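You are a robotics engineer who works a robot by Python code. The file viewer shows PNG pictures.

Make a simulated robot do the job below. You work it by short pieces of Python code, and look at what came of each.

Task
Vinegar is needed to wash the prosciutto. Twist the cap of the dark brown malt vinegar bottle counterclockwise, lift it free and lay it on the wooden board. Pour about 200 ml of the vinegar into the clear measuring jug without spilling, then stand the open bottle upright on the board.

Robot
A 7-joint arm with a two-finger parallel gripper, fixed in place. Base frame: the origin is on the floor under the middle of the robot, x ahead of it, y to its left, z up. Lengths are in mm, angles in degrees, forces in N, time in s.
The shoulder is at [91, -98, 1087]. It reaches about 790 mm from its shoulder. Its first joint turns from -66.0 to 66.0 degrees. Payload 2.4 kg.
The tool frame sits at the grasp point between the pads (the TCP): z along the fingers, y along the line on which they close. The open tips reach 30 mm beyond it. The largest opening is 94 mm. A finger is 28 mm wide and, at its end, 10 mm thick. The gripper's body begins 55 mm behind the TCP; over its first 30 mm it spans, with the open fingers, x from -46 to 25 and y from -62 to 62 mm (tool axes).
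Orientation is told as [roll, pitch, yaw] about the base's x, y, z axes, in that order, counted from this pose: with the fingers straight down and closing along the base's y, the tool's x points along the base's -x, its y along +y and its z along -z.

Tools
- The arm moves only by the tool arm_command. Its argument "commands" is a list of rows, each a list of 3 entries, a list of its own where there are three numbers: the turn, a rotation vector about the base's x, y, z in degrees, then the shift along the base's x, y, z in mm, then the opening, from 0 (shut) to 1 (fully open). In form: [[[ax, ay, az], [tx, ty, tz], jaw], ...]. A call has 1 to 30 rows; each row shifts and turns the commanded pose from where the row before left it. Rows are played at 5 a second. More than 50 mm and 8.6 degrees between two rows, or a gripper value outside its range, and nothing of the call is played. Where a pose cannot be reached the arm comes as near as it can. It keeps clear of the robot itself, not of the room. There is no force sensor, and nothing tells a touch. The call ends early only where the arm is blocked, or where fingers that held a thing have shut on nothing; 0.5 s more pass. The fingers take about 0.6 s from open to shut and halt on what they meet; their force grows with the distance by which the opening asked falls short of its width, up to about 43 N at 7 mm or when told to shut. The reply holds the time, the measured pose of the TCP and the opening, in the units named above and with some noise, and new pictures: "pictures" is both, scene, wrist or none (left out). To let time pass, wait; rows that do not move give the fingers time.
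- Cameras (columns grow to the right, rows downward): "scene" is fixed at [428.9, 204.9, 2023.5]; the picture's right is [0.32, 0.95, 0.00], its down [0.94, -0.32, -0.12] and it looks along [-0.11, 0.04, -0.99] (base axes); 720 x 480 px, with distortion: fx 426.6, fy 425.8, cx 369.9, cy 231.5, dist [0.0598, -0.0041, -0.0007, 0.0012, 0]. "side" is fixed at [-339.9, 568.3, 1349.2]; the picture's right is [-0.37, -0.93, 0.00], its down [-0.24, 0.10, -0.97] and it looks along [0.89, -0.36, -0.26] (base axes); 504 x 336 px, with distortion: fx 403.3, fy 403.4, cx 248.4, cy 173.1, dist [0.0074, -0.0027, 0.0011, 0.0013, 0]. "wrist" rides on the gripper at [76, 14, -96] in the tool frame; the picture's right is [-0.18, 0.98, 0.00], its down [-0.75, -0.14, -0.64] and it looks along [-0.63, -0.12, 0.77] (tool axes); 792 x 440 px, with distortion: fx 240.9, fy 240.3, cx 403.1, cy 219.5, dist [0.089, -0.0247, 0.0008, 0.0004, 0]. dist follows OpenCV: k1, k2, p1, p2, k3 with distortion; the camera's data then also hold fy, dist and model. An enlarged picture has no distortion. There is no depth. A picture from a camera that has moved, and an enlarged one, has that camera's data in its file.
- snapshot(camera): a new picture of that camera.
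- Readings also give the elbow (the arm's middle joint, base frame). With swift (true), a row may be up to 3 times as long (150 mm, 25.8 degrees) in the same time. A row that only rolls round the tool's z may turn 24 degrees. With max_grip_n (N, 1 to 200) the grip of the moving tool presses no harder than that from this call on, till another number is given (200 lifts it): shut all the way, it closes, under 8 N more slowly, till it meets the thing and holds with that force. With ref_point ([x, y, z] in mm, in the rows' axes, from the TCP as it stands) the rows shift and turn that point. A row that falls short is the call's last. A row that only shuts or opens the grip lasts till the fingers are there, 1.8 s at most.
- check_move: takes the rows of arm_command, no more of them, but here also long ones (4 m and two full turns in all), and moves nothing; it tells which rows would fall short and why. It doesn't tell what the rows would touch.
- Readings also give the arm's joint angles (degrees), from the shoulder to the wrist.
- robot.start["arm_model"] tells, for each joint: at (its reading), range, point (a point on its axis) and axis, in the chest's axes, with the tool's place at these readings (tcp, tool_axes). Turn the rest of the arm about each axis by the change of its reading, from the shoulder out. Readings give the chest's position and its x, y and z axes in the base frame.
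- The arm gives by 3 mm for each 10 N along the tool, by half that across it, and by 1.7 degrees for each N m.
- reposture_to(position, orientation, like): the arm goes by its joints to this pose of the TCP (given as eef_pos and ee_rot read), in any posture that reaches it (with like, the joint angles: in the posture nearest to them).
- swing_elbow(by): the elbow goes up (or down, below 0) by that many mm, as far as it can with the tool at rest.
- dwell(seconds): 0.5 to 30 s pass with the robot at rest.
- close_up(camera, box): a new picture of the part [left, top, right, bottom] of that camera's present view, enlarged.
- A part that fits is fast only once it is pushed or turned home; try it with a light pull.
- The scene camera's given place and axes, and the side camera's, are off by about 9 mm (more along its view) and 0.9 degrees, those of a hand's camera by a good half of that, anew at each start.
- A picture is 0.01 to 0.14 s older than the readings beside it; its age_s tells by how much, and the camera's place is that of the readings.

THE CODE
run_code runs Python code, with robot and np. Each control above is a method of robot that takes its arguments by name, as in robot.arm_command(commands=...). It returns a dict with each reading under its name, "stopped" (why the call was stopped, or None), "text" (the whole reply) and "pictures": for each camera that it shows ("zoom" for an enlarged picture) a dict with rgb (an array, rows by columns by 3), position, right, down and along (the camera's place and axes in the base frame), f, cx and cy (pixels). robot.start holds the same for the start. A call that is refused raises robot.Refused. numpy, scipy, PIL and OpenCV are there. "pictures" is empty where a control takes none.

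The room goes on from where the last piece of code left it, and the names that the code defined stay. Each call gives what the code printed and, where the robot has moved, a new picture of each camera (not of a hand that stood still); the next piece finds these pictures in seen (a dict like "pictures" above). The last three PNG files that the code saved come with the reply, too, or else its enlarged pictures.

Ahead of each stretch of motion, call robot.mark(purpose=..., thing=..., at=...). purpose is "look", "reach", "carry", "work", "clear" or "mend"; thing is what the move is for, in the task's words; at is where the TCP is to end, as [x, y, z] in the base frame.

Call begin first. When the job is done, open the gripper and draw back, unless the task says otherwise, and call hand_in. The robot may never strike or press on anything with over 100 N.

Request:
begin()

```text
The code runs in /workdir/runs/start0.
time_s: 0.0
eef_pos: [319.1, -57.1, 1349.5]
ee_rot: [-0.1, 0.0, -0.1]
width: 94.1
joint angles: [47.0, -57.0, -5.7, 71.4, 0.0, 114.3, 10.1]
elbow: [89.8, -97.2, 1409.1]
chest position: [-0.1, 0.2, 1119.9]
chest axes: [[1.0, -0.0002, 0.0], [0.0002, 1.0, 0.0], [0.0, 0.0, 1.0]]
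at 0 s; pictures: scene, wrist, side
```

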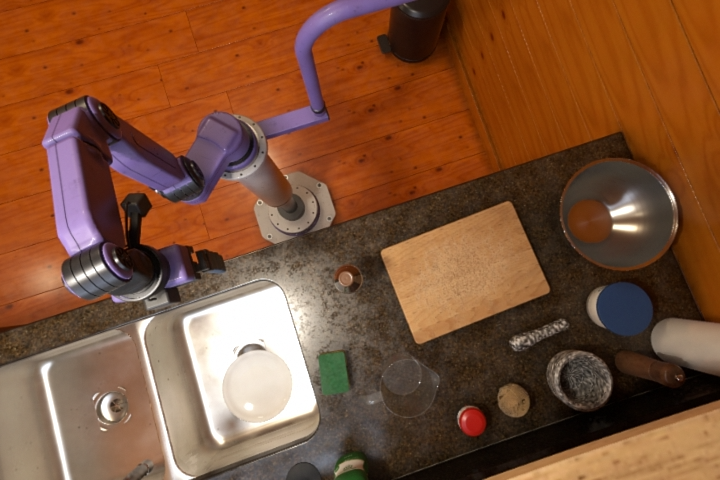

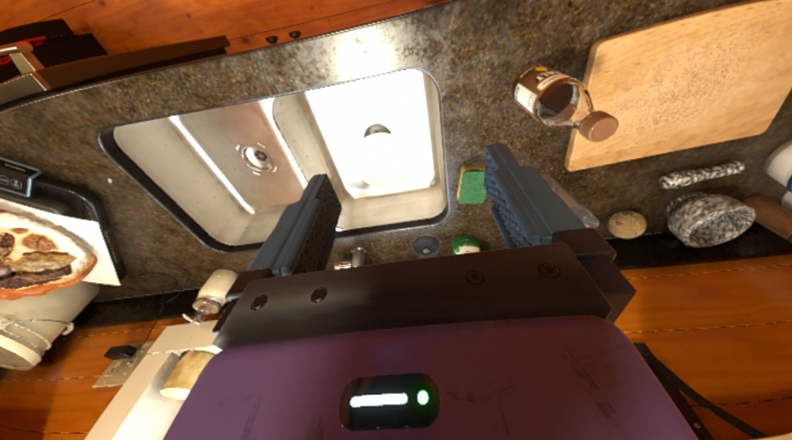

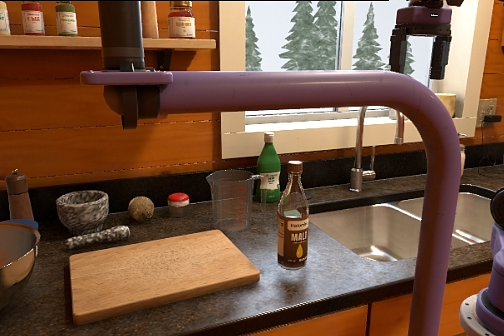

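```python
print(robot.start.keys())
print(robot.start['arm_model'])
for k,v in robot.start['pictures'].items():
    print(k, {a:b for a,b in v.items() if a!='rgb'})
z1=robot.close_up(camera='side', box=[250,150,340,280])
z2=robot.close_up(camera='side', box=[190,155,280,245])
z3=robot.close_up(camera='wrist', box=[500,50,630,160])
print(z1['text'])
print({a:b for a,b in z1['pictures']['zoom'].items() if a!='rgb'}, z1['pictures']['zoom']['rgb'].shape)
```

```text
dict_keys(['stopped', 'text', 'time_s', 'eef_pos', 'ee_rot', 'width', 'joint angles', 'elbow', 'chest position', 'chest axes', 'pictures', 'arm_model'])
{'at': [46.96, -57.03, -5.7, 71.44, 0.0, 114.26, 10.09], 'range': [[-64.0, 64.0], [-129.0, 129.0], [-84.0, 118.0], [2.0, 147.0], [-164.0, 164.0], [-115.0, 115.0], [-172.0, 172.0]], 'point': [[0.0, 0.0, -113.0], [91.5, -97.9, -33.0], [91.5, -97.9, 0.0], [89.0, -98.4, 292.4], [155.5, -86.6, 351.9], [319.5, -57.4, 427.0], [319.5, -57.4, 364.0]], 'axis': [[0.0, 0.0, -1.0], [0.0, 0.0, -1.0], [-0.175, 0.9846, 0.0], [-0.175, 0.9846, 0.0], [0.8977, 0.1595, 0.4108], [-0.1749, 0.9846, 0.0], [-0.0002, -0.0001, -1.0]], 'slides': [False, False, False, False, False, False, False], 'tcp': [319.5, -57.4, 229.0], 'tool_axes': [[-1.0, 0.0002, 0.0002], [0.0002, 1.0, -0.0001], [-0.0002, -0.0001, -1.0]]}
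scene {'position': array([ 428.9,  204.9, 2023.5]), 'right': array([0.3194, 0.9476, 0.    ]), 'down': array([ 0.941 , -0.3171, -0.118 ]), 'along': array([-0.1118,  0.0377, -0.993 ]), 'f': 426.6, 'cx': 369.9, 'cy': 231.5, 'fy': 425.8, 'dist': array([ 0.0598, -0.0041, -0.0007,  0.0012,  0.    ]), 'model': 'radial', 'age_s': 0.086}
wrist {'position': array([ 242.4,  -43.3, 1446.6]), 'right': array([1.840e-01, 9.829e-01, 7.000e-04]), 'down': array([ 0.7535, -0.1415,  0.642 ]), 'along': array([ 0.6312, -0.1176, -0.7667]), 'f': 240.9, 'cx': 403.1, 'cy': 219.5, 'fy': 240.3, 'dist': array([ 0.089 , -0.0247,  0.0008,  0.0004,  0.    ]), 'model': 'radial', 'age_s': 0.035}
side {'position': array([-339.9,  568.3, 1349.2]), 'right': array([-0.3749, -0.9271,  0.    ]), 'down': array([-0.2427,  0.0982, -0.9651]), 'along': array([ 0.8947, -0.3619, -0.2618]), 'f': 403.3, 'cx': 248.4, 'cy': 173.1, 'fy': 403.4, 'dist': array([ 0.0074, -0.0027,  0.0011,  0.0013,  0.    ]), 'model': 'radial', 'age_s': 0.072}
2.56 times; it has an f, cx and cy of its own
{'position': array([-339.9,  568.3, 1349.2]), 'right': array([-0.3749, -0.9271,  0.    ]), 'down': array([-0.2427,  0.0982, -0.9651]), 'along': array([ 0.8947, -0.3619, -0.2618]), 'f': 1030.6, 'cx': 133.0, 'cy': 58.9, 'age_s': 0.072} (332, 504, 3)
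at 0 s; pictures: 002_zoom.png, 003_zoom.png, 004_zoom.png
```

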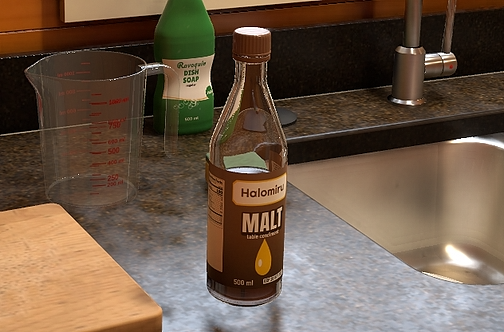

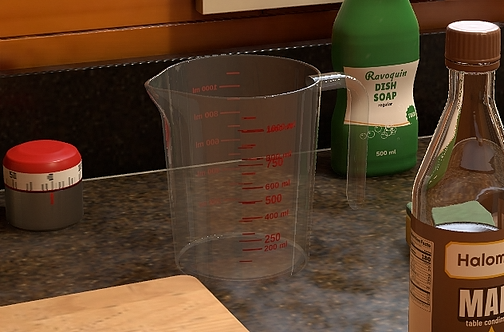

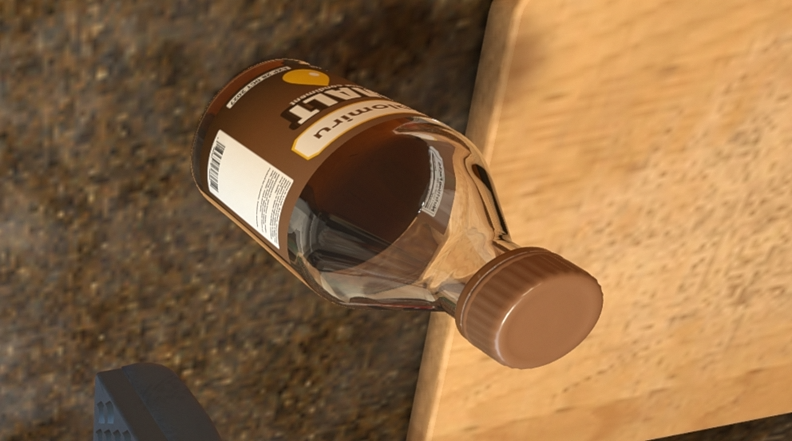

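```python
import cv2
from PIL import Image
def zoom(cam, box, name=None):
    r=robot.close_up(camera=cam, box=box)
    p=r['pictures']['zoom']
    if name: Image.fromarray(p['rgb']).save(name)
    return p
Z={}
Z['sc_b']=zoom('scene',[288,238,408,318],'sc_b.png')
Z['sc_j']=zoom('scene',[350,345,470,425],'sc_j.png')
Z['sc_board']=zoom('scene',[350,190,590,350],'sc_board.png')
Z['sd_b']=z1['pictures']['zoom'];Z['sd_j']=z2['pictures']['zoom'];Z['wr_b']=z3['pictures']['zoom']
for k,p in Z.items(): print(k,p['f'],p['cx'],p['cy'],p['rgb'].shape)
```

```text
sc_b 2562.6 491.0 -38.2 (482, 720, 3)
sc_j 2578.5 120.0 -679.8 (482, 720, 3)
sc_board 1287.5 63.5 125.3 (482, 720, 3)
sd_b 1030.6 133.0 58.9 (332, 504, 3)
sd_j 1487.9 301.4 66.7 (332, 504, 3)
wr_b 997.8 -240.4 674.6 (441, 792, 3)
at 0 s; pictures: sc_b.png, sc_j.png, sc_board.png
```

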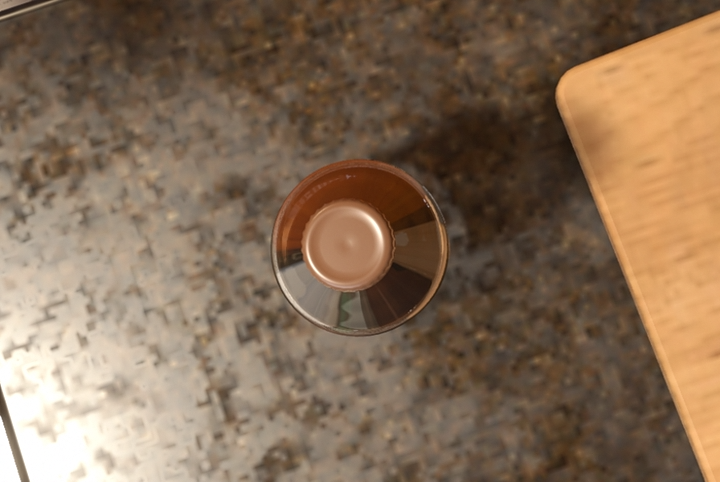

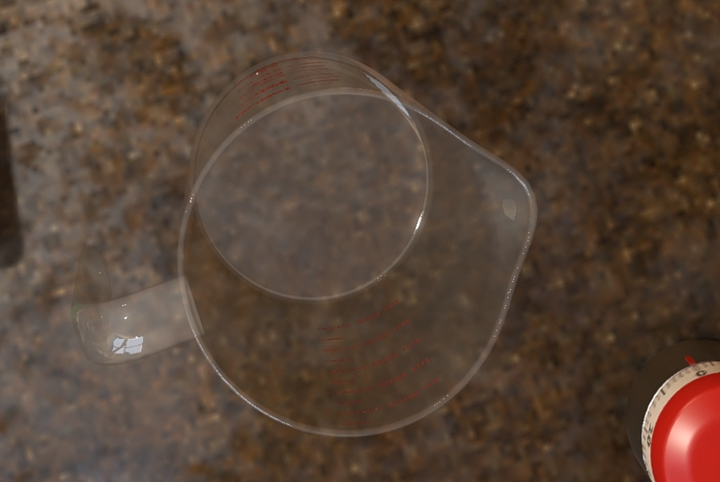

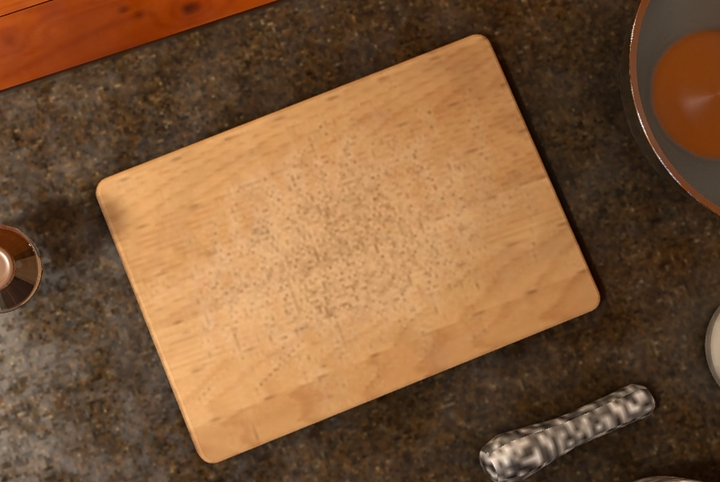

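```python
def ray(p,u,v):
    if 'dist' in p and p.get('dist') is not None:
        K=np.array([[p['f'],0,p['cx']],[0,p.get('fy',p['f']),p['cy']],[0,0,1.]])
        x,y=cv2.undistortPointsIter(np.array([[[u,v]]],float),K,np.array(p['dist']),None,None,(3,50,1e-9))[0,0]
    else:
        x=(u-p['cx'])/p['f'];y=(v-p['cy'])/p['f']
    d=np.array(p['along'])+x*np.array(p['right'])+y*np.array(p['down'])
    return np.array(p['position'],float),d/np.linalg.norm(d)
def tri(*rs):
    A=np.zeros((3,3));b=np.zeros(3)
    for o,d in rs:
        M=np.eye(3)-np.outer(d,d);A+=M;b+=M@o
    X=np.linalg.solve(A,b)
    return X,[round(float(np.linalg.norm(np.cross(X-o,d))),1) for o,d in rs]
def onz(p,u,v,z):
    o,d=ray(p,u,v);return o+d*(z-o[2])/d[2]
def proj(p,X):
    X=np.atleast_2d(X)-p['position']
    x=X@p['right']/(X@p['along']);y=X@p['down']/(X@p['along'])
    if p.get('dist') is not None:
        k1,k2,p1,p2,k3=p['dist'];r2=x*x+y*y;s=1+k1*r2+k2*r2*r2+k3*r2**3
        x,y=x*s+2*p1*x*y+p2*(r2+2*x*x),y*s+p1*(r2+2*y*y)+2*p2*x*y
    return np.stack([p['cx']+p['f']*x,p['cy']+p.get('fy',p['f'])*y],-1)
np.set_printoptions(precision=2,suppress=True)
S=robot.start['pictures']
print('cap top',tri(ray(Z['sc_b'],347,244),ray(Z['sd_b'],252,31),ray(Z['wr_b'],553,320)))
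print('cap top sc+wr',tri(ray(Z['sc_b'],347,244),ray(Z['wr_b'],553,320)))
print('cap top sc+sd',tri(ray(Z['sc_b'],347,244),ray(Z['sd_b'],252,31)))
Z['sd_board']=zoom('side',[55,200,275,336],'a.png')
Z['wr_board']=zoom('wrist',[540,0,792,190],'b.png')
Z['sd_cap']=zoom('side',[265,150,325,206],'c.png')
```

```text
cap top (array([ 399.7 ,  164.58, 1147.95]), [7.4, 2.9, 7.6])
cap top sc+wr (array([ 400.25,  165.3 , 1150.43]), [7.3, 7.3])
cap top sc+sd (array([ 405.55,  159.82, 1144.52]), [1.1, 1.1])
at 0 s; pictures: a.png, b.png, c.png
```

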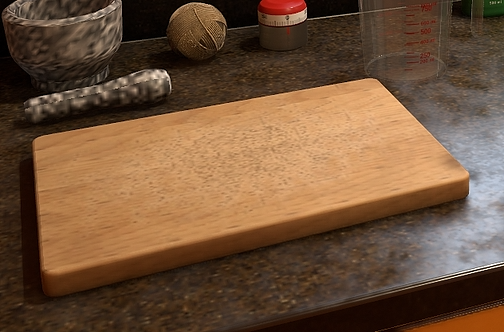

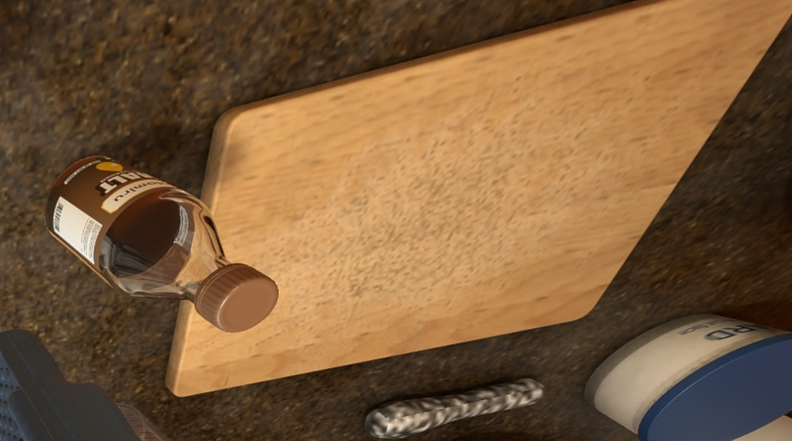

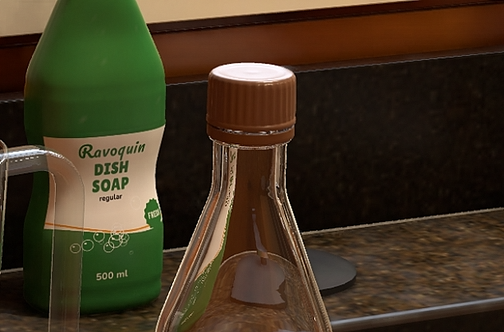

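```python
cs={'near_right':((98,184),(468,171),(227,112)),'far_right':((205,461),(376,78),(175,396)),'far_left':((599,307),(35,140),(588,316))}
for k,(a,b,c) in cs.items():
    print(k,tri(ray(Z['sc_board'],*a),ray(Z['sd_board'],*b),ray(Z['wr_board'],*c)), tri(ray(Z['sc_board'],*a),ray(Z['sd_board'],*b)))
print('near_left',tri(ray(Z['sc_board'],486,36),ray(Z['sd_board'],43,272)))
print('jug base',tri(ray(Z['sc_j'],311,176),ray(Z['sd_j'],240,259)))
print('jug rim',tri(ray(Z['sc_j'],346,263),ray(Z['sd_j'],240,77)))
print('spout',tri(ray(Z['sc_j'],532,190),ray(Z['sd_j'],146,83)))
print('bottle base', tri(ray(Z['sd_b'],244,287),(np.array([405.5,160,2000]),np.array([0,0,-1.]))))
d=np.array([405.5,160,1140])-Z['sd_cap']['position']; dep=d@Z['sd_cap']['along']; print(dep,Z['sd_cap']['f'], 'cap dia',89/Z['sd_cap']['f']*dep)
print('cap dia scene', 93/2562.6*(2023.5-1140), 'body', 176/2562.6*(2023.5-1050))
print('body side',78/1030.6*((np.array([405.5,160,1000])-Z['sd_cap']['position'])@Z['sd_cap']['along']))
Z['wr_f']=zoom('wrist',[230,110,640,340],'a.png')
Z['sd_g']=zoom('side',[370,0,480,90],'b.png')
Z['sc_g']=zoom('scene',[40,180,250,320],'c.png')
```

```text
near_right (array([355.53, 261.2 , 932.21]), [8.0, 1.5, 8.6]) (array([362.96, 258.65, 929.12]), [0.5, 0.5])
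far_right (array([600.33, 273.55, 931.18]), [10.1, 2.9, 10.6]) (array([609.73, 268.13, 925.27]), [0.3, 0.3])
far_left (array([585.37, 631.  , 928.78]), [12.1, 2.0, 12.0]) (array([597.26, 629.68, 920.5 ]), [1.8, 1.8])
near_left (array([348.39, 619.66, 924.52]), [1.1, 1.1])
jug base (array([672.57, 208.84, 903.6 ]), [1.1, 1.1])
jug rim (array([ 673.2 ,  208.83, 1049.93]), [0.6, 0.6])
spout (array([ 669.87,  282.02, 1053.84]), [0.0, 0.0])
bottle base (array([405.21, 159.47, 906.92]), [0.6, 0.6])
869.4417100000001 2388.6 cap dia 32.395676207820486
cap dia scene 32.06333411379068 body 66.86022008897214
body side 68.5768575392975
at 0 s; pictures: a.png, b.png, c.png
```

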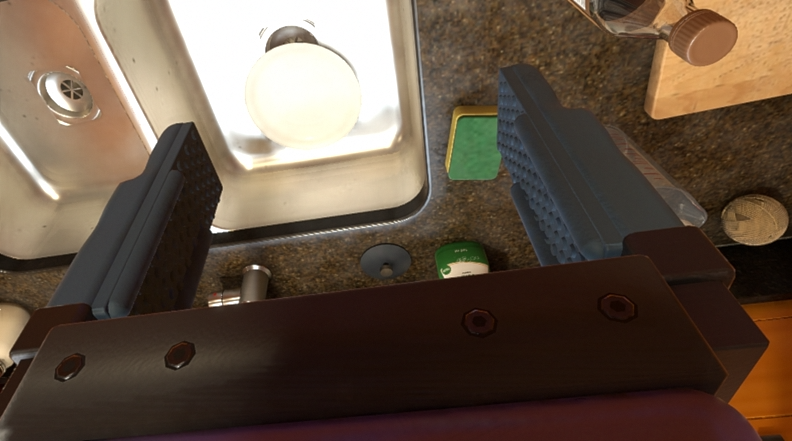

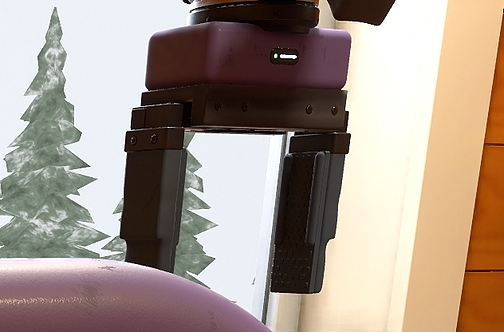

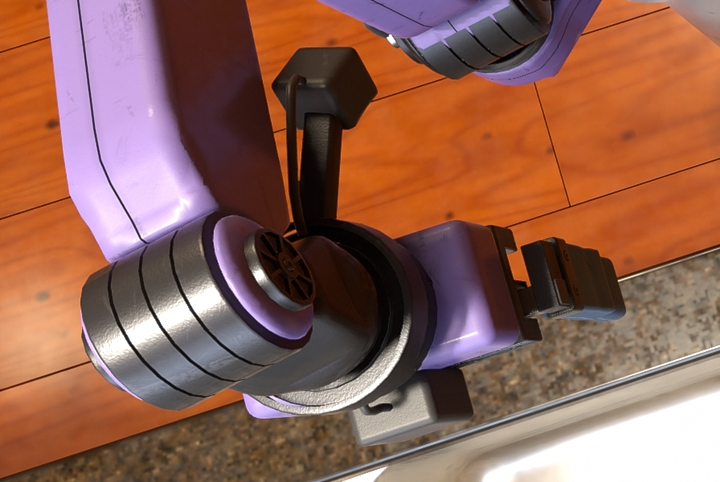

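```python
from scipy.spatial.transform import Rotation as Rot
from scipy.optimize import least_squares
AM=robot.start['arm_model'];CH=np.array([0,0,1120.])
q0=np.array(AM['at']);RNG=np.array(AM['range']);PT=np.array(AM['point']);AX=np.array(AM['axis']);AX/=np.linalg.norm(AX,axis=1)[:,None]
R0=np.diag([-1.,1,-1])
def fk(q,pts=False):
    R=np.eye(3);t=np.zeros(3);P=[]
    for i in range(7):
        P.append(R@PT[i]+t+CH)
        Ri=Rot.from_rotvec(AX[i]*np.radians(q[i]-q0[i])).as_matrix()
        t=R@(PT[i]-Ri@PT[i])+t;R=R@Ri
    p=R@np.array(AM['tcp'])+t+CH;Rt=R@np.array(AM['tool_axes']).T
    return (p,Rt,np.array(P)) if pts else (p,Rt)
def rpy2R(r): return Rot.from_euler('xyz',r,degrees=True).as_matrix()@R0
def R2rpy(R): return Rot.from_matrix(R@R0.T).as_euler('xyz',degrees=True)
def ik(p,R,qs,w=0.02):
    def f(q):
        a,b=fk(q);return np.r_[a-p,5*np.degrees(Rot.from_matrix(b@R.T).as_rotvec()),w*(q-qs)]
    s=least_squares(f,np.clip(qs,RNG[:,0]+.1,RNG[:,1]-.1),bounds=(RNG[:,0],RNG[:,1]))
    return s.x,np.linalg.norm(s.fun[:6])
print(proj(Z['sc_g'],S['wrist']['position']), proj(Z['sd_g'],S['wrist']['position']))
p0=np.array(robot.start['eef_pos'])
for sx in(-14,14):
  for y in (47,57,-47,-57):
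    X=p0+[sx,y,-30];print(sx,y,proj(Z['sc_g'],X),proj(Z['sd_g'],X),proj(Z['wr_f'],X))
print('soap',onz(S['side'],268,202,905),onz(S['scene'],349,462,905))
print('faucet base',onz(S['side'],356,191,905))
print('tube',tri(ray(S['scene'],305,45),ray(S['side'],445,150)))
print(robot.check_move(commands=[[[0,0,-120],[84,220,-130],1]])['text'])
print(robot.check_move(commands=[[[0,0,-120],[84,220,-130],1],[[0,0,0],[0,0,-70],1],[[0,0,160],[0,0,0],1],[[0,0,160],[0,0,0],1]])['text'])
print(robot.check_move(commands=[[[0,0,-150],[84,220,-130],1],[[0,0,0],[0,0,-70],1],[[0,0,160],[0,0,0],1],[[0,0,160],[0,0,0],1],[[0,0,60],[0,0,0],1]]))
```

```text
[[375.78 104.73]] [[326.61  24.47]]
-14 47 [[610.62 249.91]] [[154.41 291.61]] [[496.33  72.51]]
-14 57 [[630.71 243.24]] [[139.48 291.87]] [[532.71  66.24]]
-14 -47 [[420.74 312.96]] [[288.31 289.24]] [[183.4  126.41]]
-14 -57 [[400.43 319.7 ]] [[301.91 288.99]] [[152.92 131.66]]
14 47 [[627.14 305.61]] [[118.47 289.84]] [[494.15 154.38]]
14 57 [[647.31 298.88]] [[103.85 290.09]] [[526.21 149.5 ]]
14 -47 [[436.5  369.22]] [[249.88 287.61]] [[215.54 196.8 ]]
14 -57 [[416.1  376.02]] [[263.25 287.39]] [[188.13 200.97]]
soap [813.34  31.49 905.  ] [825.37  17.04 905.  ]
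faucet base [ 803.98 -313.55  905.  ]
tube (array([ -33.11,  228.38, 1261.3 ]), [3.9, 3.9])
every row is in reach
every row is in reach
{'stopped': None, 'text': 'would fall short: row 5 (row 5: joint 7 at its end (1 is at the shoulder); short by 0.0 mm and 18.0 degrees; another posture of the arm reaches the last pose)', 'would fall short': 'row 5 (row 5: joint 7 at its end (1 is at the shoulder); short by 0.0 mm and 18.0 degrees; another posture of the arm reaches the last pose)', 'pictures': {}}
at 0 s; pictures: scene, wrist, side
```

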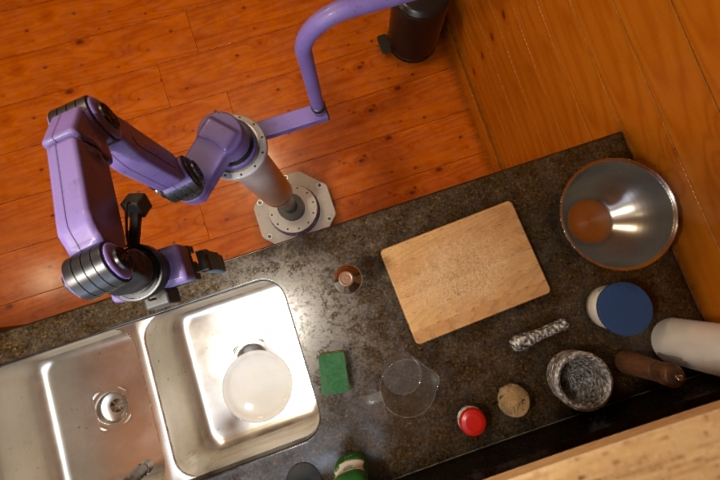

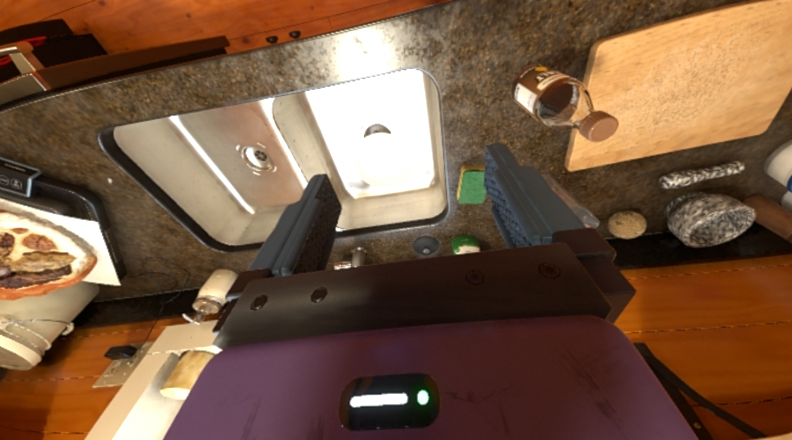

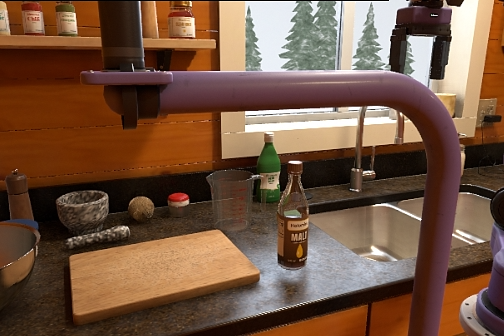

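```python
def Rside(psi,phi=0,th=0,up=1):
    ps,ph=np.radians([psi,phi])
    z=np.array([np.cos(ps)*np.cos(ph),np.sin(ps)*np.cos(ph),-np.sin(ph)])
    x=up*np.array([np.cos(ps)*np.sin(ph),np.sin(ps)*np.sin(ph),np.cos(ph)])
    R=np.stack([x,np.cross(z,x),z],1)
    return Rot.from_rotvec(np.radians(th)*np.array([np.cos(ps),np.sin(ps),0])).as_matrix()@R
rng=np.random.default_rng(0)
def sols(p,R,n=14):
    out=[]
    for i in range(n):
        qs=rng.uniform(RNG[:,0],RNG[:,1])*0.7; qs[0]=47
        q,e=ik(p,R,qs,0.003)
        if e<0.5:
            out.append((np.min(np.minimum(q-RNG[:,0],RNG[:,1]-q)[1:]),q))
    out.sort(key=lambda a:-a[0]);return out
for phi in (0,15,30):
  for psi in (20,45,70,90):
    o=sols(np.array([397,171,1000.]),Rside(psi,phi),10)
    print(phi,psi,[ (round(m),np.round(q).astype(int).tolist(),np.round(fk(q,True)[2][3]).astype(int).tolist()) for m,q in o[:2]])
```

```text
0 20 [(7, [36, -96, 55, 140, -138, 101, 10], [233, 142, 1266]), (4, [30, -91, 55, 143, -138, 104, 12], [240, 156, 1263])]
0 45 [(5, [-57, 81, 55, 142, 110, 96, -16], [305, 10, 1265]), (3, [-51, 74, 56, 144, 111, 97, -19], [320, 5, 1261])]
0 70 [(10, [-28, 48, 54, 137, 90, 90, -11], [355, -24, 1269]), (10, [-28, 48, 54, 137, 90, 90, -11], [355, -24, 1269])]
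0 90 [(23, [-33, 53, 55, 120, 71, 92, 4], [351, -11, 1266]), (6, [64, -79, 57, 108, -75, -86, -166], [309, -51, 1254])]
15 20 [(10, [64, -119, 43, 130, -144, 69, -4], [184, 58, 1315])]
15 45 [(0, [-55, 77, 41, 147, 115, 78, -8], [274, 31, 1321]), (0, [-55, 77, 41, 147, 115, 78, -8], [274, 31, 1321])]
15 70 [(21, [64, -86, 44, 126, 130, 68, 8], [264, -36, 1311]), (21, [64, -86, 44, 126, 130, 68, 8], [264, -36, 1311])]
15 90 [(25, [46, -60, 45, 122, 100, 72, 14], [312, -41, 1307]), (19, [31, -41, 44, 128, 98, 74, 9], [331, -32, 1313])]
30 20 [(14, [61, -115, 34, 129, -139, 46, -13], [174, 29, 1348]), (14, [54, -108, 32, 133, -139, 49, -11], [182, 37, 1353])]
30 45 [(0, [-63, 81, 29, 144, -67, -57, -172], [217, 69, 1362]), (0, [-56, 73, 28, 147, 115, 58, 5], [228, 64, 1365])]
30 70 [(23, [64, -89, 35, 124, 123, 47, 20], [231, -40, 1342]), (23, [64, -89, 35, 124, 123, 47, 20], [231, -40, 1342])]
30 90 [(35, [64, -84, 41, 112, 92, 55, 33], [256, -50, 1324]), (30, [54, -73, 38, 117, 93, 55, 29], [269, -44, 1333])]
at 0 s; pictures: none, as the robot has not moved
```

```python
from scipy.spatial.transform import Slerp
cmd={'p':np.array([319.4,-57.3,1349.2]),'R':rpy2R([0,0,0]),'j':1.0}
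LOG=[]
def rows_from(poses):
    rows=[];p,R=cmd['p'],cmd['R']
    for (p2,R2,j) in poses:
        rv=np.degrees(Rot.from_matrix(R2@R.T).as_rotvec())
        rows.append([[float(a) for a in rv],[float(a) for a in (np.array(p2)-p)],float(j)]);p,R=np.array(p2,float),R2
    return rows
def show(r):
    print('t',r['time_s'],'pos',r['eef_pos'],'rot',r['ee_rot'],'w',r['width'],'q',r['joint angles'],'stopped',r['stopped'],'| cmd',cmd['p'],R2rpy(cmd['R']))
def play(poses,pictures=None):
    r=None
    for i in range(0,len(poses),30):
        ch=poses[i:i+30];rows=rows_from(ch)
        r=robot.arm_command(commands=rows,**({'pictures':pictures} if pictures else {}))
        cmd.update(p=np.array(ch[-1][0],float),R=ch[-1][1],j=ch[-1][2]);LOG.append({k:v for k,v in r.items() if k!='pictures'})
        show(r)
        if r['stopped'] or 'short' in r['text']:
            print(r['text']);raise RuntimeError('stopped')
    return r
def ease(n,a=0.25):
    t=(np.arange(n)+.5)/n;v=np.minimum(1,np.minimum(t,1-t)/a);return np.cumsum(v)/v.sum()
def line(p2,R2=None,j=None,n=None,frm=None,vl=35,vr=8.2):
    p1,R1,j1=frm if frm else (cmd['p'],cmd['R'],cmd['j'])
    p1=np.array(p1,float);p2=np.array(p2,float);R2=R1 if R2 is None else R2;j=j1 if j is None else j
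    rv=Rot.from_matrix(R2@R1.T).as_rotvec()
    if n is None: n=max(2,int(np.ceil(max(np.linalg.norm(p2-p1)/vl,np.degrees(np.linalg.norm(rv))/vr)/0.75)))
    return [(p1+s*(p2-p1),Rot.from_rotvec(rv*s).as_matrix()@R1,float(np.clip(j1+s*(j-j1),0,1))) for s in ease(n)]
# sharp wrist pictures from the start pose, for later calibration
W0={'state':{k:v for k,v in robot.start.items() if k in('eef_pos','ee_rot')},'tiles':[zoom('wrist',b) for b in ([430,0,650,122],[430,100,650,222],[600,0,792,107],[600,120,792,260])]}
P=line([397,171,1215],rpy2R([0,0,-125]),0.7)
print(len(P),robot.check_move(commands=rows_from(P))['text'])
robot.mark(purpose='reach',thing='cap of the malt vinegar bottle',at=[397,171,1160])
r=play(P)
W1={'state':LOG[-1]}
Z['h_sd']=zoom('side',[255,115,345,195],'a.png')
Z['h_wr']=zoom('wrist',[310,90,510,230],'b.png')
Z['h_sc']=zoom('scene',[270,200,450,350],'c.png')
```

```text
21 every row is in reach
t 4.5 pos [396.6, 170.5, 1214.2] rot [0.1, -0.2, -125.1] w 67.1 q [12.1, -49.1, 7.3, 86.9, -0.2, 86.0, 162.1] stopped None | cmd [ 397.  171. 1215.] [   0.    0. -125.]
at 4 s; pictures: scene, wrist, side, a.png, b.png, c.png
```

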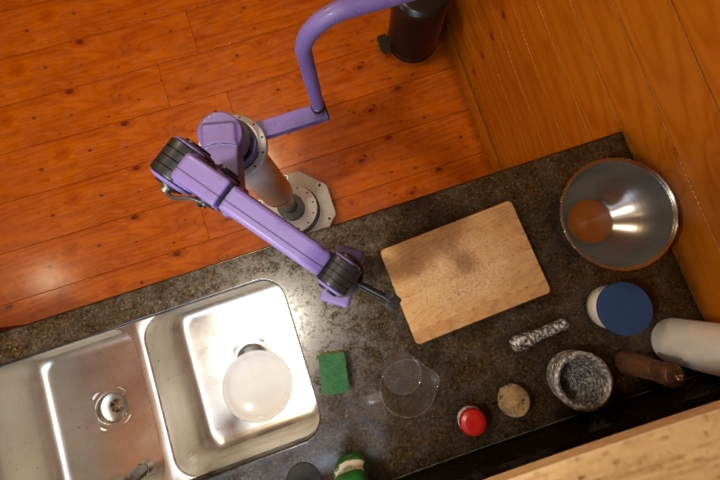

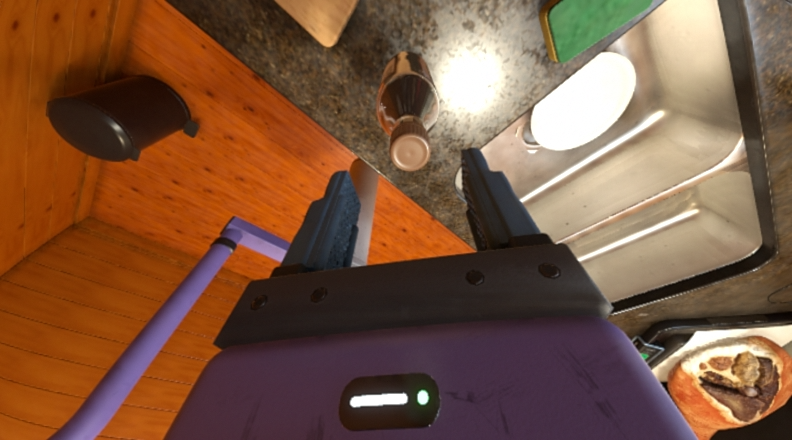

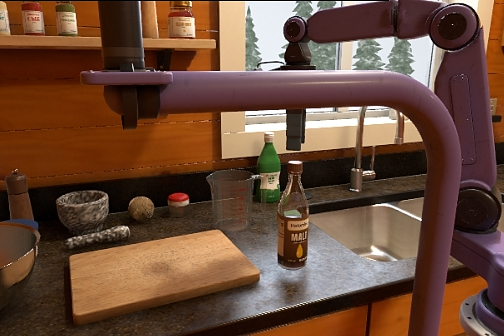

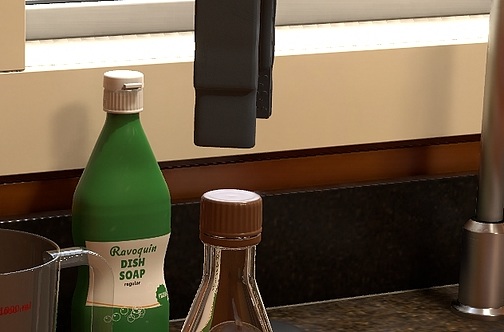

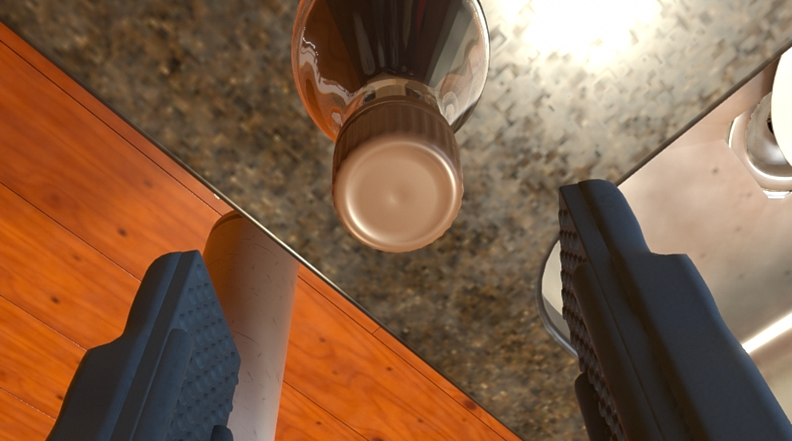

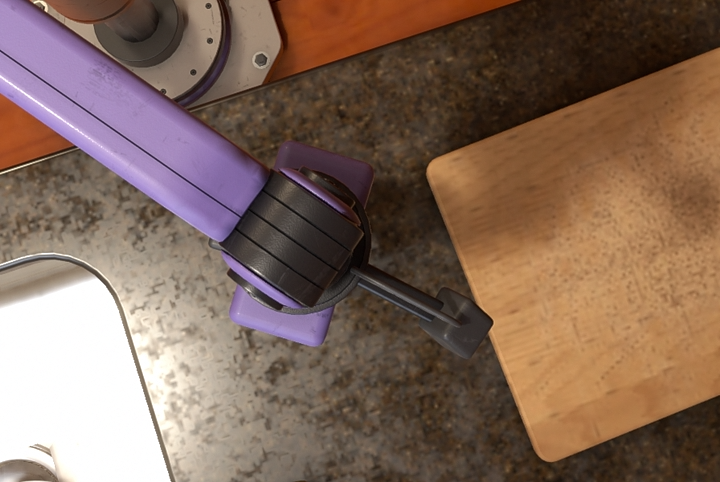

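```python
W1['tiles']=[zoom('wrist',b) for b in ([200,0,400,111],[330,0,530,111],[450,0,650,111],[360,80,540,200])]
SC=[zoom('scene',b) for b in ([280,200,430,300],[280,290,430,390],[380,160,530,260],[400,300,550,400],[330,370,480,470],[480,250,630,350],[480,130,630,230])]
SD=[zoom('side',b) for b in ([240,230,360,310],[150,270,270,336],[100,190,220,260],[230,190,350,260],[0,220,120,300])]
GX,GY=np.meshgrid(np.arange(250,900,1.),np.arange(-50,800,1.),indexing='ij')
def ortho(p,z):
    X=np.stack([GX.ravel(),GY.ravel(),np.full(GX.size,z)],1);uv=proj(p,X).reshape(*GX.shape,2).astype(np.float32)
    im=cv2.remap(cv2.GaussianBlur(p['rgb'],(0,0),0.7),uv[...,0],uv[...,1],cv2.INTER_LINEAR)
    h,w=p['rgb'].shape[:2];m=(uv[...,0]>1)&(uv[...,0]<w-2)&(uv[...,1]>1)&(uv[...,1]<h-2)&(((X-p['position'])@p['along']).reshape(GX.shape)>0)
    return im,m
def mosaic(ts,z):
    out=np.zeros((*GX.shape,3),np.uint8);M=np.zeros(GX.shape,bool)
    for t in ts:
        im,m=ortho(t,z);k=m&~M;out[k]=im[k];M|=m
    return out,M
MO={k:mosaic(t,910) for k,t in dict(sc=SC,sd=SD,w0=W0['tiles'],w1=W1['tiles']).items()}
Image.fromarray(np.vstack([np.hstack([MO['sc'][0],MO['sd'][0]]),np.hstack([MO['w0'][0],MO['w1'][0]])])).save('a.png')
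Z['h_sd2']=zoom('side',[270,125,320,181],'b.png')
Z['h_wr2']=zoom('wrist',[325,125,495,220],'c.png')
```

```text
at 4 s; pictures: a.png, b.png, c.png
```

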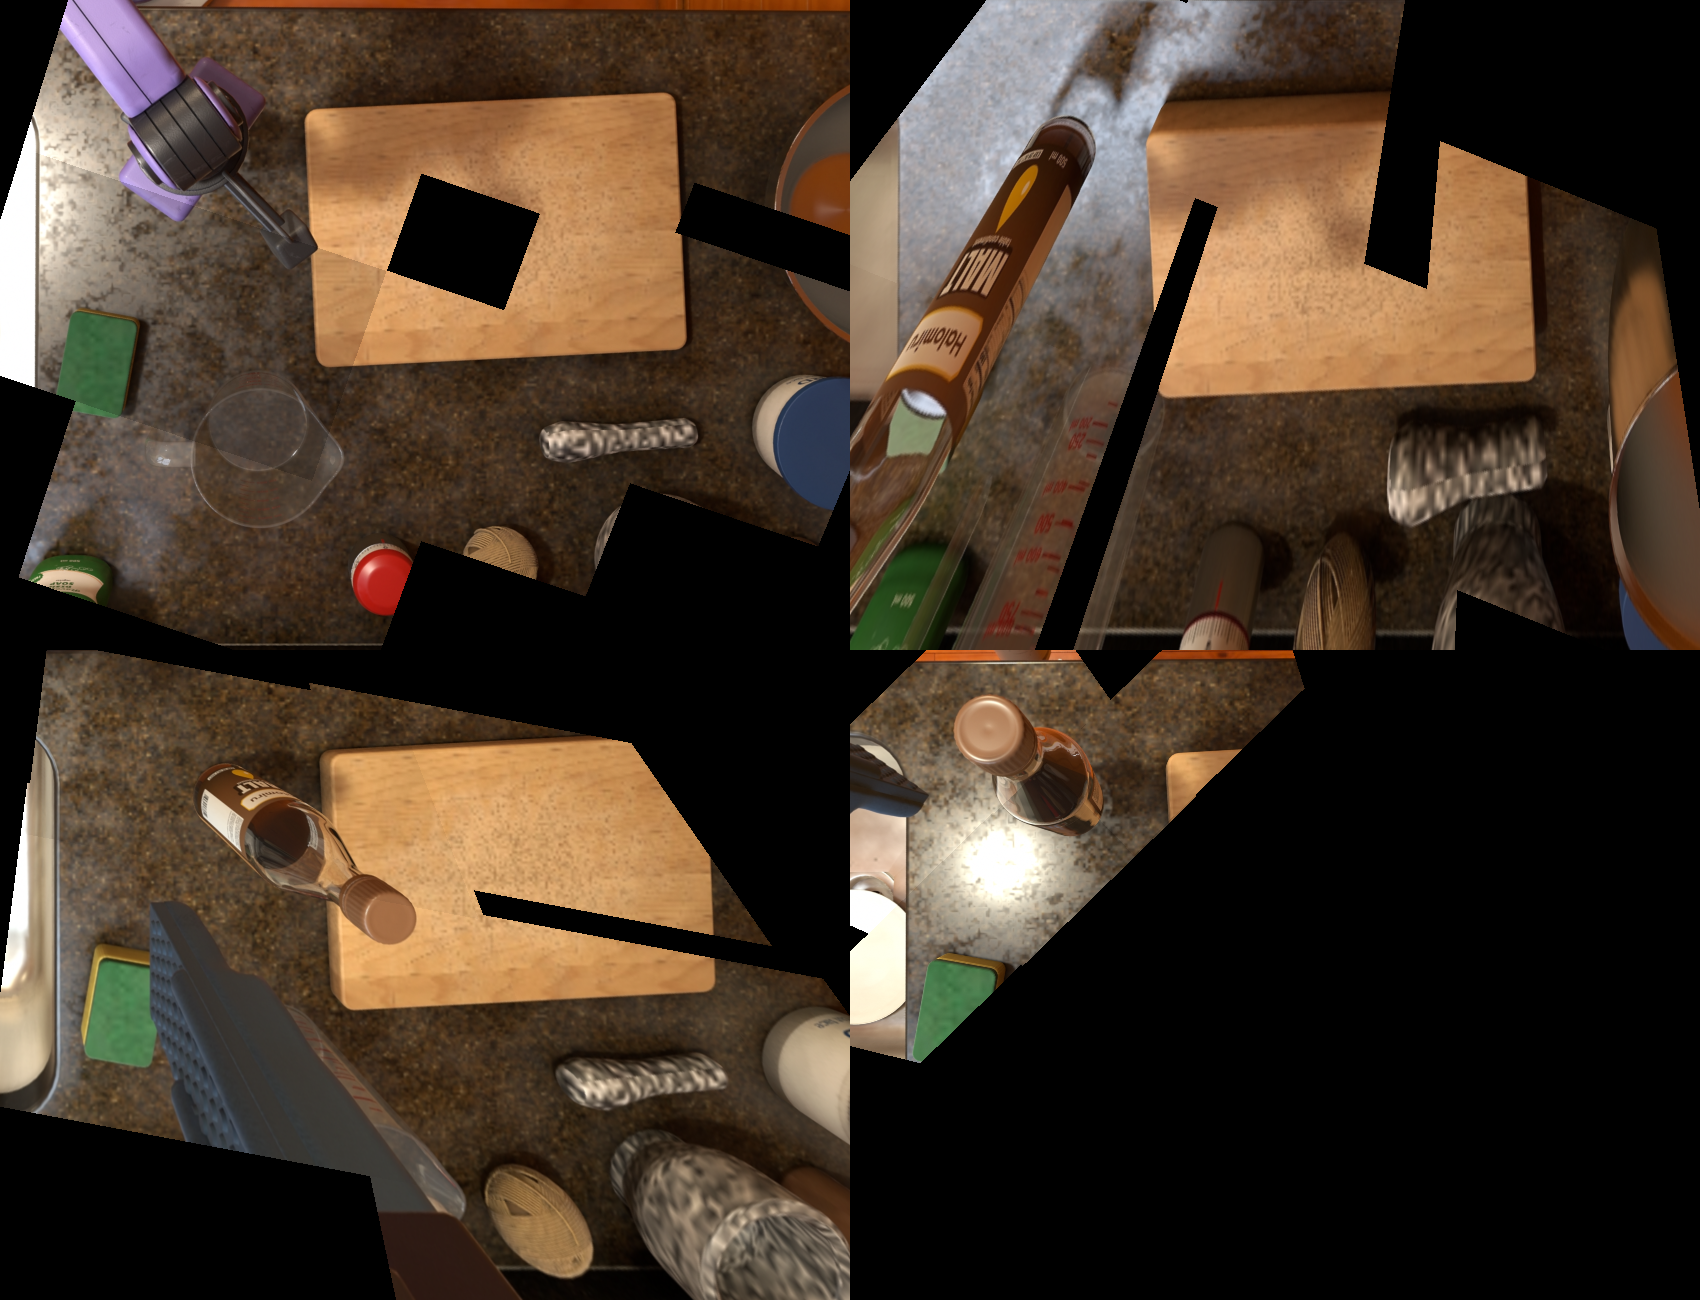

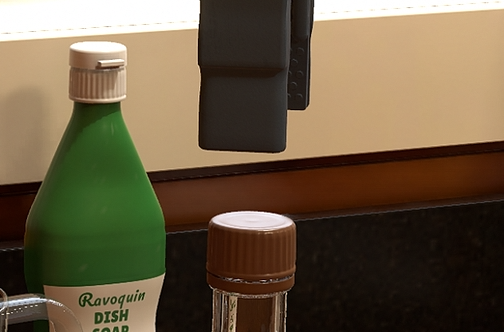

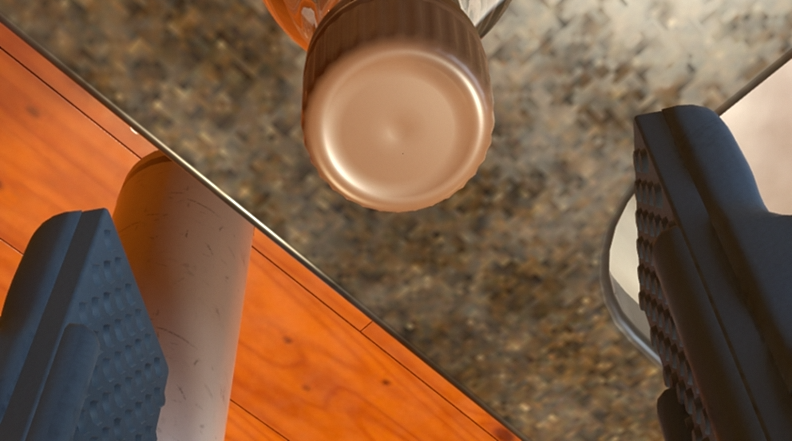

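```python
SC2=[Z['sc_b'],Z['sc_board']]
MO['sc']=mosaic([Z['sc_b']]+SC+[Z['sc_board']],910)
def prep(im):
    g=im.astype(np.float32);g=g[...,0]-0.8*g[...,2]
    return cv2.GaussianBlur(g,(0,0),1.3)-cv2.GaussianBlur(g,(0,0),7)
PR={k:prep(v[0]) for k,v in MO.items()}
def match(a,b,i,j,h=16,s=34):
    if i-h<0 or j-h<0 or i+h>=GX.shape[0] or j+h>=GX.shape[1] or not MO[a][1][i-h:i+h+1,j-h:j+h+1].all(): return None
    i0,j0=max(0,i-h-s),max(0,j-h-s)
    c=cv2.matchTemplate(PR[b][i0:i+h+s+1,j0:j+h+s+1],PR[a][i-h:i+h+1,j-h:j+h+1],cv2.TM_CCOEFF_NORMED)
    u,v=np.unravel_index(c.argmax(),c.shape);m=c[u,v]
    if m<0.55 or u in(0,c.shape[0]-1) or v in(0,c.shape[1]-1): return None
    c2=c.copy();c2[max(0,u-5):u+6,max(0,v-5):v+6]=0
    if c2.max()>m-0.17: return None
    du=.5*(c[u-1,v]-c[u+1,v])/(c[u-1,v]-2*m+c[u+1,v]);dv=.5*(c[u,v-1]-c[u,v+1])/(c[u,v-1]-2*m+c[u,v+1])
    return i0+h+u+du,j0+h+v+dv
base={'sc':SC[0],'sd':SD[0],'w0':W0['tiles'][0],'w1':W1['tiles'][0]}
def CM(p): return np.stack([p['right'],p['down'],p['along']])
def nrm(p,X): c=CM(p)@(X-p['position']);return c[:2]/c[2]
tracks=[]
for i in range(30,630,24):
  for j in range(20,830,24):
    ob={}
    for b in('sd','w0','w1'):
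        m=match('sc',b,i,j)
        if m: ob[b]=nrm(base[b],np.array([250+m[0],-50+m[1],910]))
    if ob:
        ob['sc']=nrm(base['sc'],np.array([250.+i,-50+j,910]));tracks.append((np.array([250.+i,-50+j,910]),ob))
    if 'w1' not in ob:
        m=match('w1','w0',i,j)
        if m: tracks.append((np.array([250.+i,-50+j,910]),{'w1':nrm(base['w1'],np.array([250.+i,-50+j,910])),'w0':nrm(base['w0'],np.array([250+m[0],-50+m[1],910]))}))
def cls(X):
    x,y=X[:2]
    if 378<x<585 and 285<y<608: return 1
    if 325<x<640 and 235<y<655: return -1
    if y<10 or y>690 or x>760 or (x>540 and y<110) or (x>600 and y<310) or (650<x<730 and y>470): return -1
    return 0
TR=[(X,ob,cls(X)) for X,ob in tracks if cls(X)>=0]
print(len(TR),{b:sum(b in t[1] for t in TR) for b in base})
def un(p,u,v): return np.array([(u-p['cx'])/p['f'],(v-p['cy'])/p['f']])
CI={'sc':0,'sd':1,'w0':2,'w1':2}
def corr(p,e):
    M=CM(p);q=dict(p);q['position']=p['position']+M.T@e[:3];M2=Rot.from_rotvec(np.radians(e[3:])).as_matrix()@M
    q['right'],q['down'],q['along']=M2;return q
capobs={'sc':un(Z['sc_b'],347.5,244),'sd':un(Z['sd_cap'],252,72),'w0':un(Z['wr_b'],553,320),'w1':un(Z['h_wr2'],396,128)}
T0=(np.array(robot.start['eef_pos']),rpy2R(robot.start['ee_rot']));T1=(np.array(W1['state']['eef_pos']),rpy2R(W1['state']['ee_rot']))
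def res(x,verbose=False):
    E=x[:18].reshape(3,6);zs=x[18:20];cap=x[20:23];hw,tz,dy=x[23:26];XY=x[26:].reshape(-1,2)
    C={b:corr(base[b],E[CI[b]]) for b in base};out=[]
    out.append((E/np.array([[6,6,10,.6,.6,.6]]*2+[[3,3,5,.35,.35,.35]])).ravel());out.append([(hw-13.5)/1,(tz-30)/.7,dy/1.])
    for b in base:
        idx=IDX[b];X=np.c_[XY[idx],zs[KL[idx]]];c=(X-C[b]['position'])@CM(C[b]).T
        out.append(((c[:,:2]/c[:,2:]-OB[b])/{'sc':.0005,'sd':.0007,'w0':.002,'w1':.002}[b]).ravel())
    m=[(nrm(C[b],cap)-capobs[b])/{'sc':.0004,'sd':.0005,'w0':.002,'w1':.002}[b] for b in base]
    def tp(T,v): return T[0]+T[1]@np.array(v)
    a,b_=47+dy,33.5+dy
    m+=[(nrm(C['w1'],tp(T1,[hw,b_,tz]))-un(Z['h_wr2'],635,116))/.003,(nrm(C['w1'],tp(T1,[hw,-b_,tz]))-un(Z['h_wr2'],106,208))/.003,
        (nrm(C['w1'],tp(T1,[-hw,-b_,tz]))-un(Z['h_wr2'],167,362))/.006,(nrm(C['w1'],tp(T1,[-hw,b_,tz]))-un(Z['h_wr2'],638,285))/np.array([.004,.02]),
        (nrm(C['w0'],tp(T0,[hw,a,tz]))-un(Z['wr_f'],499,69))/.004,(nrm(C['w0'],tp(T0,[hw,-a,tz]))-un(Z['wr_f'],192,122))/.004,
        (nrm(C['sd'],tp(T1,[0,-b_-8,tz]))-un(Z['h_sd2'],242,151))/.0008,
        (nrm(C['sd'],tp(T0,[0,-a,tz]))-un(Z['sd_g'],290,293))/.0015,
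        (nrm(C['sc'],tp(T0,[0,a+9,tz-2]))-un(Z['sc_g'],618,286))/.002]
    if verbose: print(np.array(m),[np.sqrt(np.mean(np.square(o))) for o in out])
    return np.concatenate([np.ravel(o) for o in out]+m)
KL=np.array([t[2] for t in TR]);IDX={b:np.array([i for i,t in enumerate(TR) if b in t[1]]) for b in base};OB={b:np.array([t[1][b] for t in TR if b in t[1]]) for b in base}
x0=np.r_[np.zeros(18),910,930,397,171,1148,13.5,30,0,np.ravel([t[0][:2] for t in TR])]
s=least_squares(res,x0,loss='soft_l1',f_scale=2,max_nfev=60)
res(s.x,True);print(s.x[:18].reshape(3,6),s.x[18:26])
EE=s.x[:18].reshape(3,6).copy()
print(np.sqrt(np.diag(np.linalg.inv(s.jac.T@s.jac)))[18:26])
```

```text
263 {'sc': 255, 'sd': 174, 'w0': 186, 'w1': 63}
[[-0.75 -0.02]
 [-0.73 -0.59]
 [-1.96  0.78]
 [-1.97 -0.29]
 [ 0.69  1.05]
 [ 1.44  0.49]
 [ 0.43  0.71]
 [ 1.14  0.44]
 [-0.94 -0.94]
 [-0.7  -1.19]
 [ 0.98  0.62]
 [ 0.14 -0.61]
 [-0.86  0.29]] [np.float64(0.889035836354473), np.float64(0.6160561802037902), np.float64(3.807145195330275), np.float64(2.5732689925304393), np.float64(3.0295386624518765), np.float64(18.48586883552804)]
[[-3.92 -6.98 16.33 -0.08 -0.64  0.45]
 [-1.89 -2.28  7.59 -0.05  0.31  0.15]
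 [-0.46  1.89 -6.04  0.75  0.23  0.07]] [ 914.02  936.03  399.34  170.94 1150.36   13.26   30.1     1.03]
[1.   0.99 0.42 0.4  0.93 0.43 0.69 0.31]
at 4 s; pictures: none, as the robot has not moved
```

```python
def trackerr(x):
    E=x[:18].reshape(3,6);zs=x[18:20];XY=x[26:].reshape(-1,2);C={b:corr(base[b],E[CI[b]]) for b in base}
    return np.array([max(np.linalg.norm(nrm(C[b],np.r_[XY[i],zs[t[2]]])-o)/{'sc':.0005,'sd':.0007,'w0':.002,'w1':.002}[b] for b,o in t[1].items()) for i,t in enumerate(TR)])
e=trackerr(s.x);keep=e<2.5;print(keep.sum())
XY=s.x[26:].reshape(-1,2)[keep];TR=[t for t,k in zip(TR,keep) if k]
KL=np.array([t[2] for t in TR]);IDX={b:np.array([i for i,t in enumerate(TR) if b in t[1]]) for b in base};OB={b:np.array([t[1][b] for t in TR if b in t[1]]) for b in base}
s=least_squares(res,np.r_[s.x[:26],XY.ravel()],loss='soft_l1',f_scale=2,max_nfev=60)
res(s.x,True);print(s.x[:18].reshape(3,6),s.x[18:26]);EE=s.x[:18].reshape(3,6).copy()
SCc=lambda p:corr(p,EE[0]);SDc=lambda p:corr(p,EE[1]);WRc=lambda p:corr(p,EE[2])
CAP=s.x[20:23].copy();ZC,ZB=s.x[18:20]
print('jug base',tri(ray(SCc(Z['sc_j']),311,176),ray(SDc(Z['sd_j']),240,259)))
print('jug rim',tri(ray(SCc(Z['sc_j']),346,263),ray(SDc(Z['sd_j']),240,77)))
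print('spout',tri(ray(SCc(Z['sc_j']),532,190),ray(SDc(Z['sd_j']),146,83)))
Z['b_up']=zoom('side',[262,157,324,213]);Z['b_mid']=zoom('side',[262,190,324,246]);Z['b_low']=zoom('side',[262,220,324,276])
def big(p,k=2): return cv2.resize(p['rgb'],None,fx=k,fy=k,interpolation=cv2.INTER_CUBIC)
def circ(im,p,c,r,col=(0,255,0),k=2,n=48,R=np.eye(3)):
    a=np.linspace(0,2*np.pi,n,endpoint=False);uv=proj(p,np.array(c)+(np.c_[r*np.cos(a),r*np.sin(a),0*a])@R.T)
    for u,v in uv: cv2.circle(im,(int(round((u+.5)*k-.5)),int(round((v+.5)*k-.5))),1,col,-1)
for nm,fn in(('b_up','a.png'),('b_mid','b.png'),('b_low','c.png')):
    p=SDc(Z[nm]);im=big(p)
    for z,r in((CAP[2],15),(CAP[2]-20,16),(ZC,32),(ZC+130,34)): circ(im,p,[CAP[0],CAP[1],z],r)
    Image.fromarray(im).save(fn)
```

```text
245
[[-0.74 -0.34]
 [-0.69 -0.62]
 [-1.9   0.93]
 [-1.43 -0.43]
 [ 0.68  1.04]
 [ 1.47  0.48]
 [ 0.42  0.68]
 [ 1.13  0.42]
 [-0.88 -0.97]
 [-0.75 -1.19]
 [ 0.96  0.64]
 [ 0.07 -0.65]
 [-0.94 -0.04]] [np.float64(0.8667663710371749), np.float64(0.5600060097961573), np.float64(0.17264645398176628), np.float64(0.1877141379694353), np.float64(0.24064834958902007), np.float64(0.2659322040229257)]
[[-4.23 -5.47 16.74 -0.16 -0.65  0.44]
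 [-2.47 -3.06  7.96  0.    0.26  0.15]
 [-0.5   1.91 -5.52  0.72  0.22  0.07]] [ 914.03  936.09  399.46  170.78 1150.33   13.19   30.1     0.91]
jug base (array([659.41, 221.58, 914.89]), [0.4, 0.4])
jug rim (array([ 660.24,  220.68, 1057.58]), [0.4, 0.4])
spout (array([ 656.78,  292.15, 1061.26]), [0.2, 0.2])
at 4 s; pictures: a.png, b.png, c.png
```

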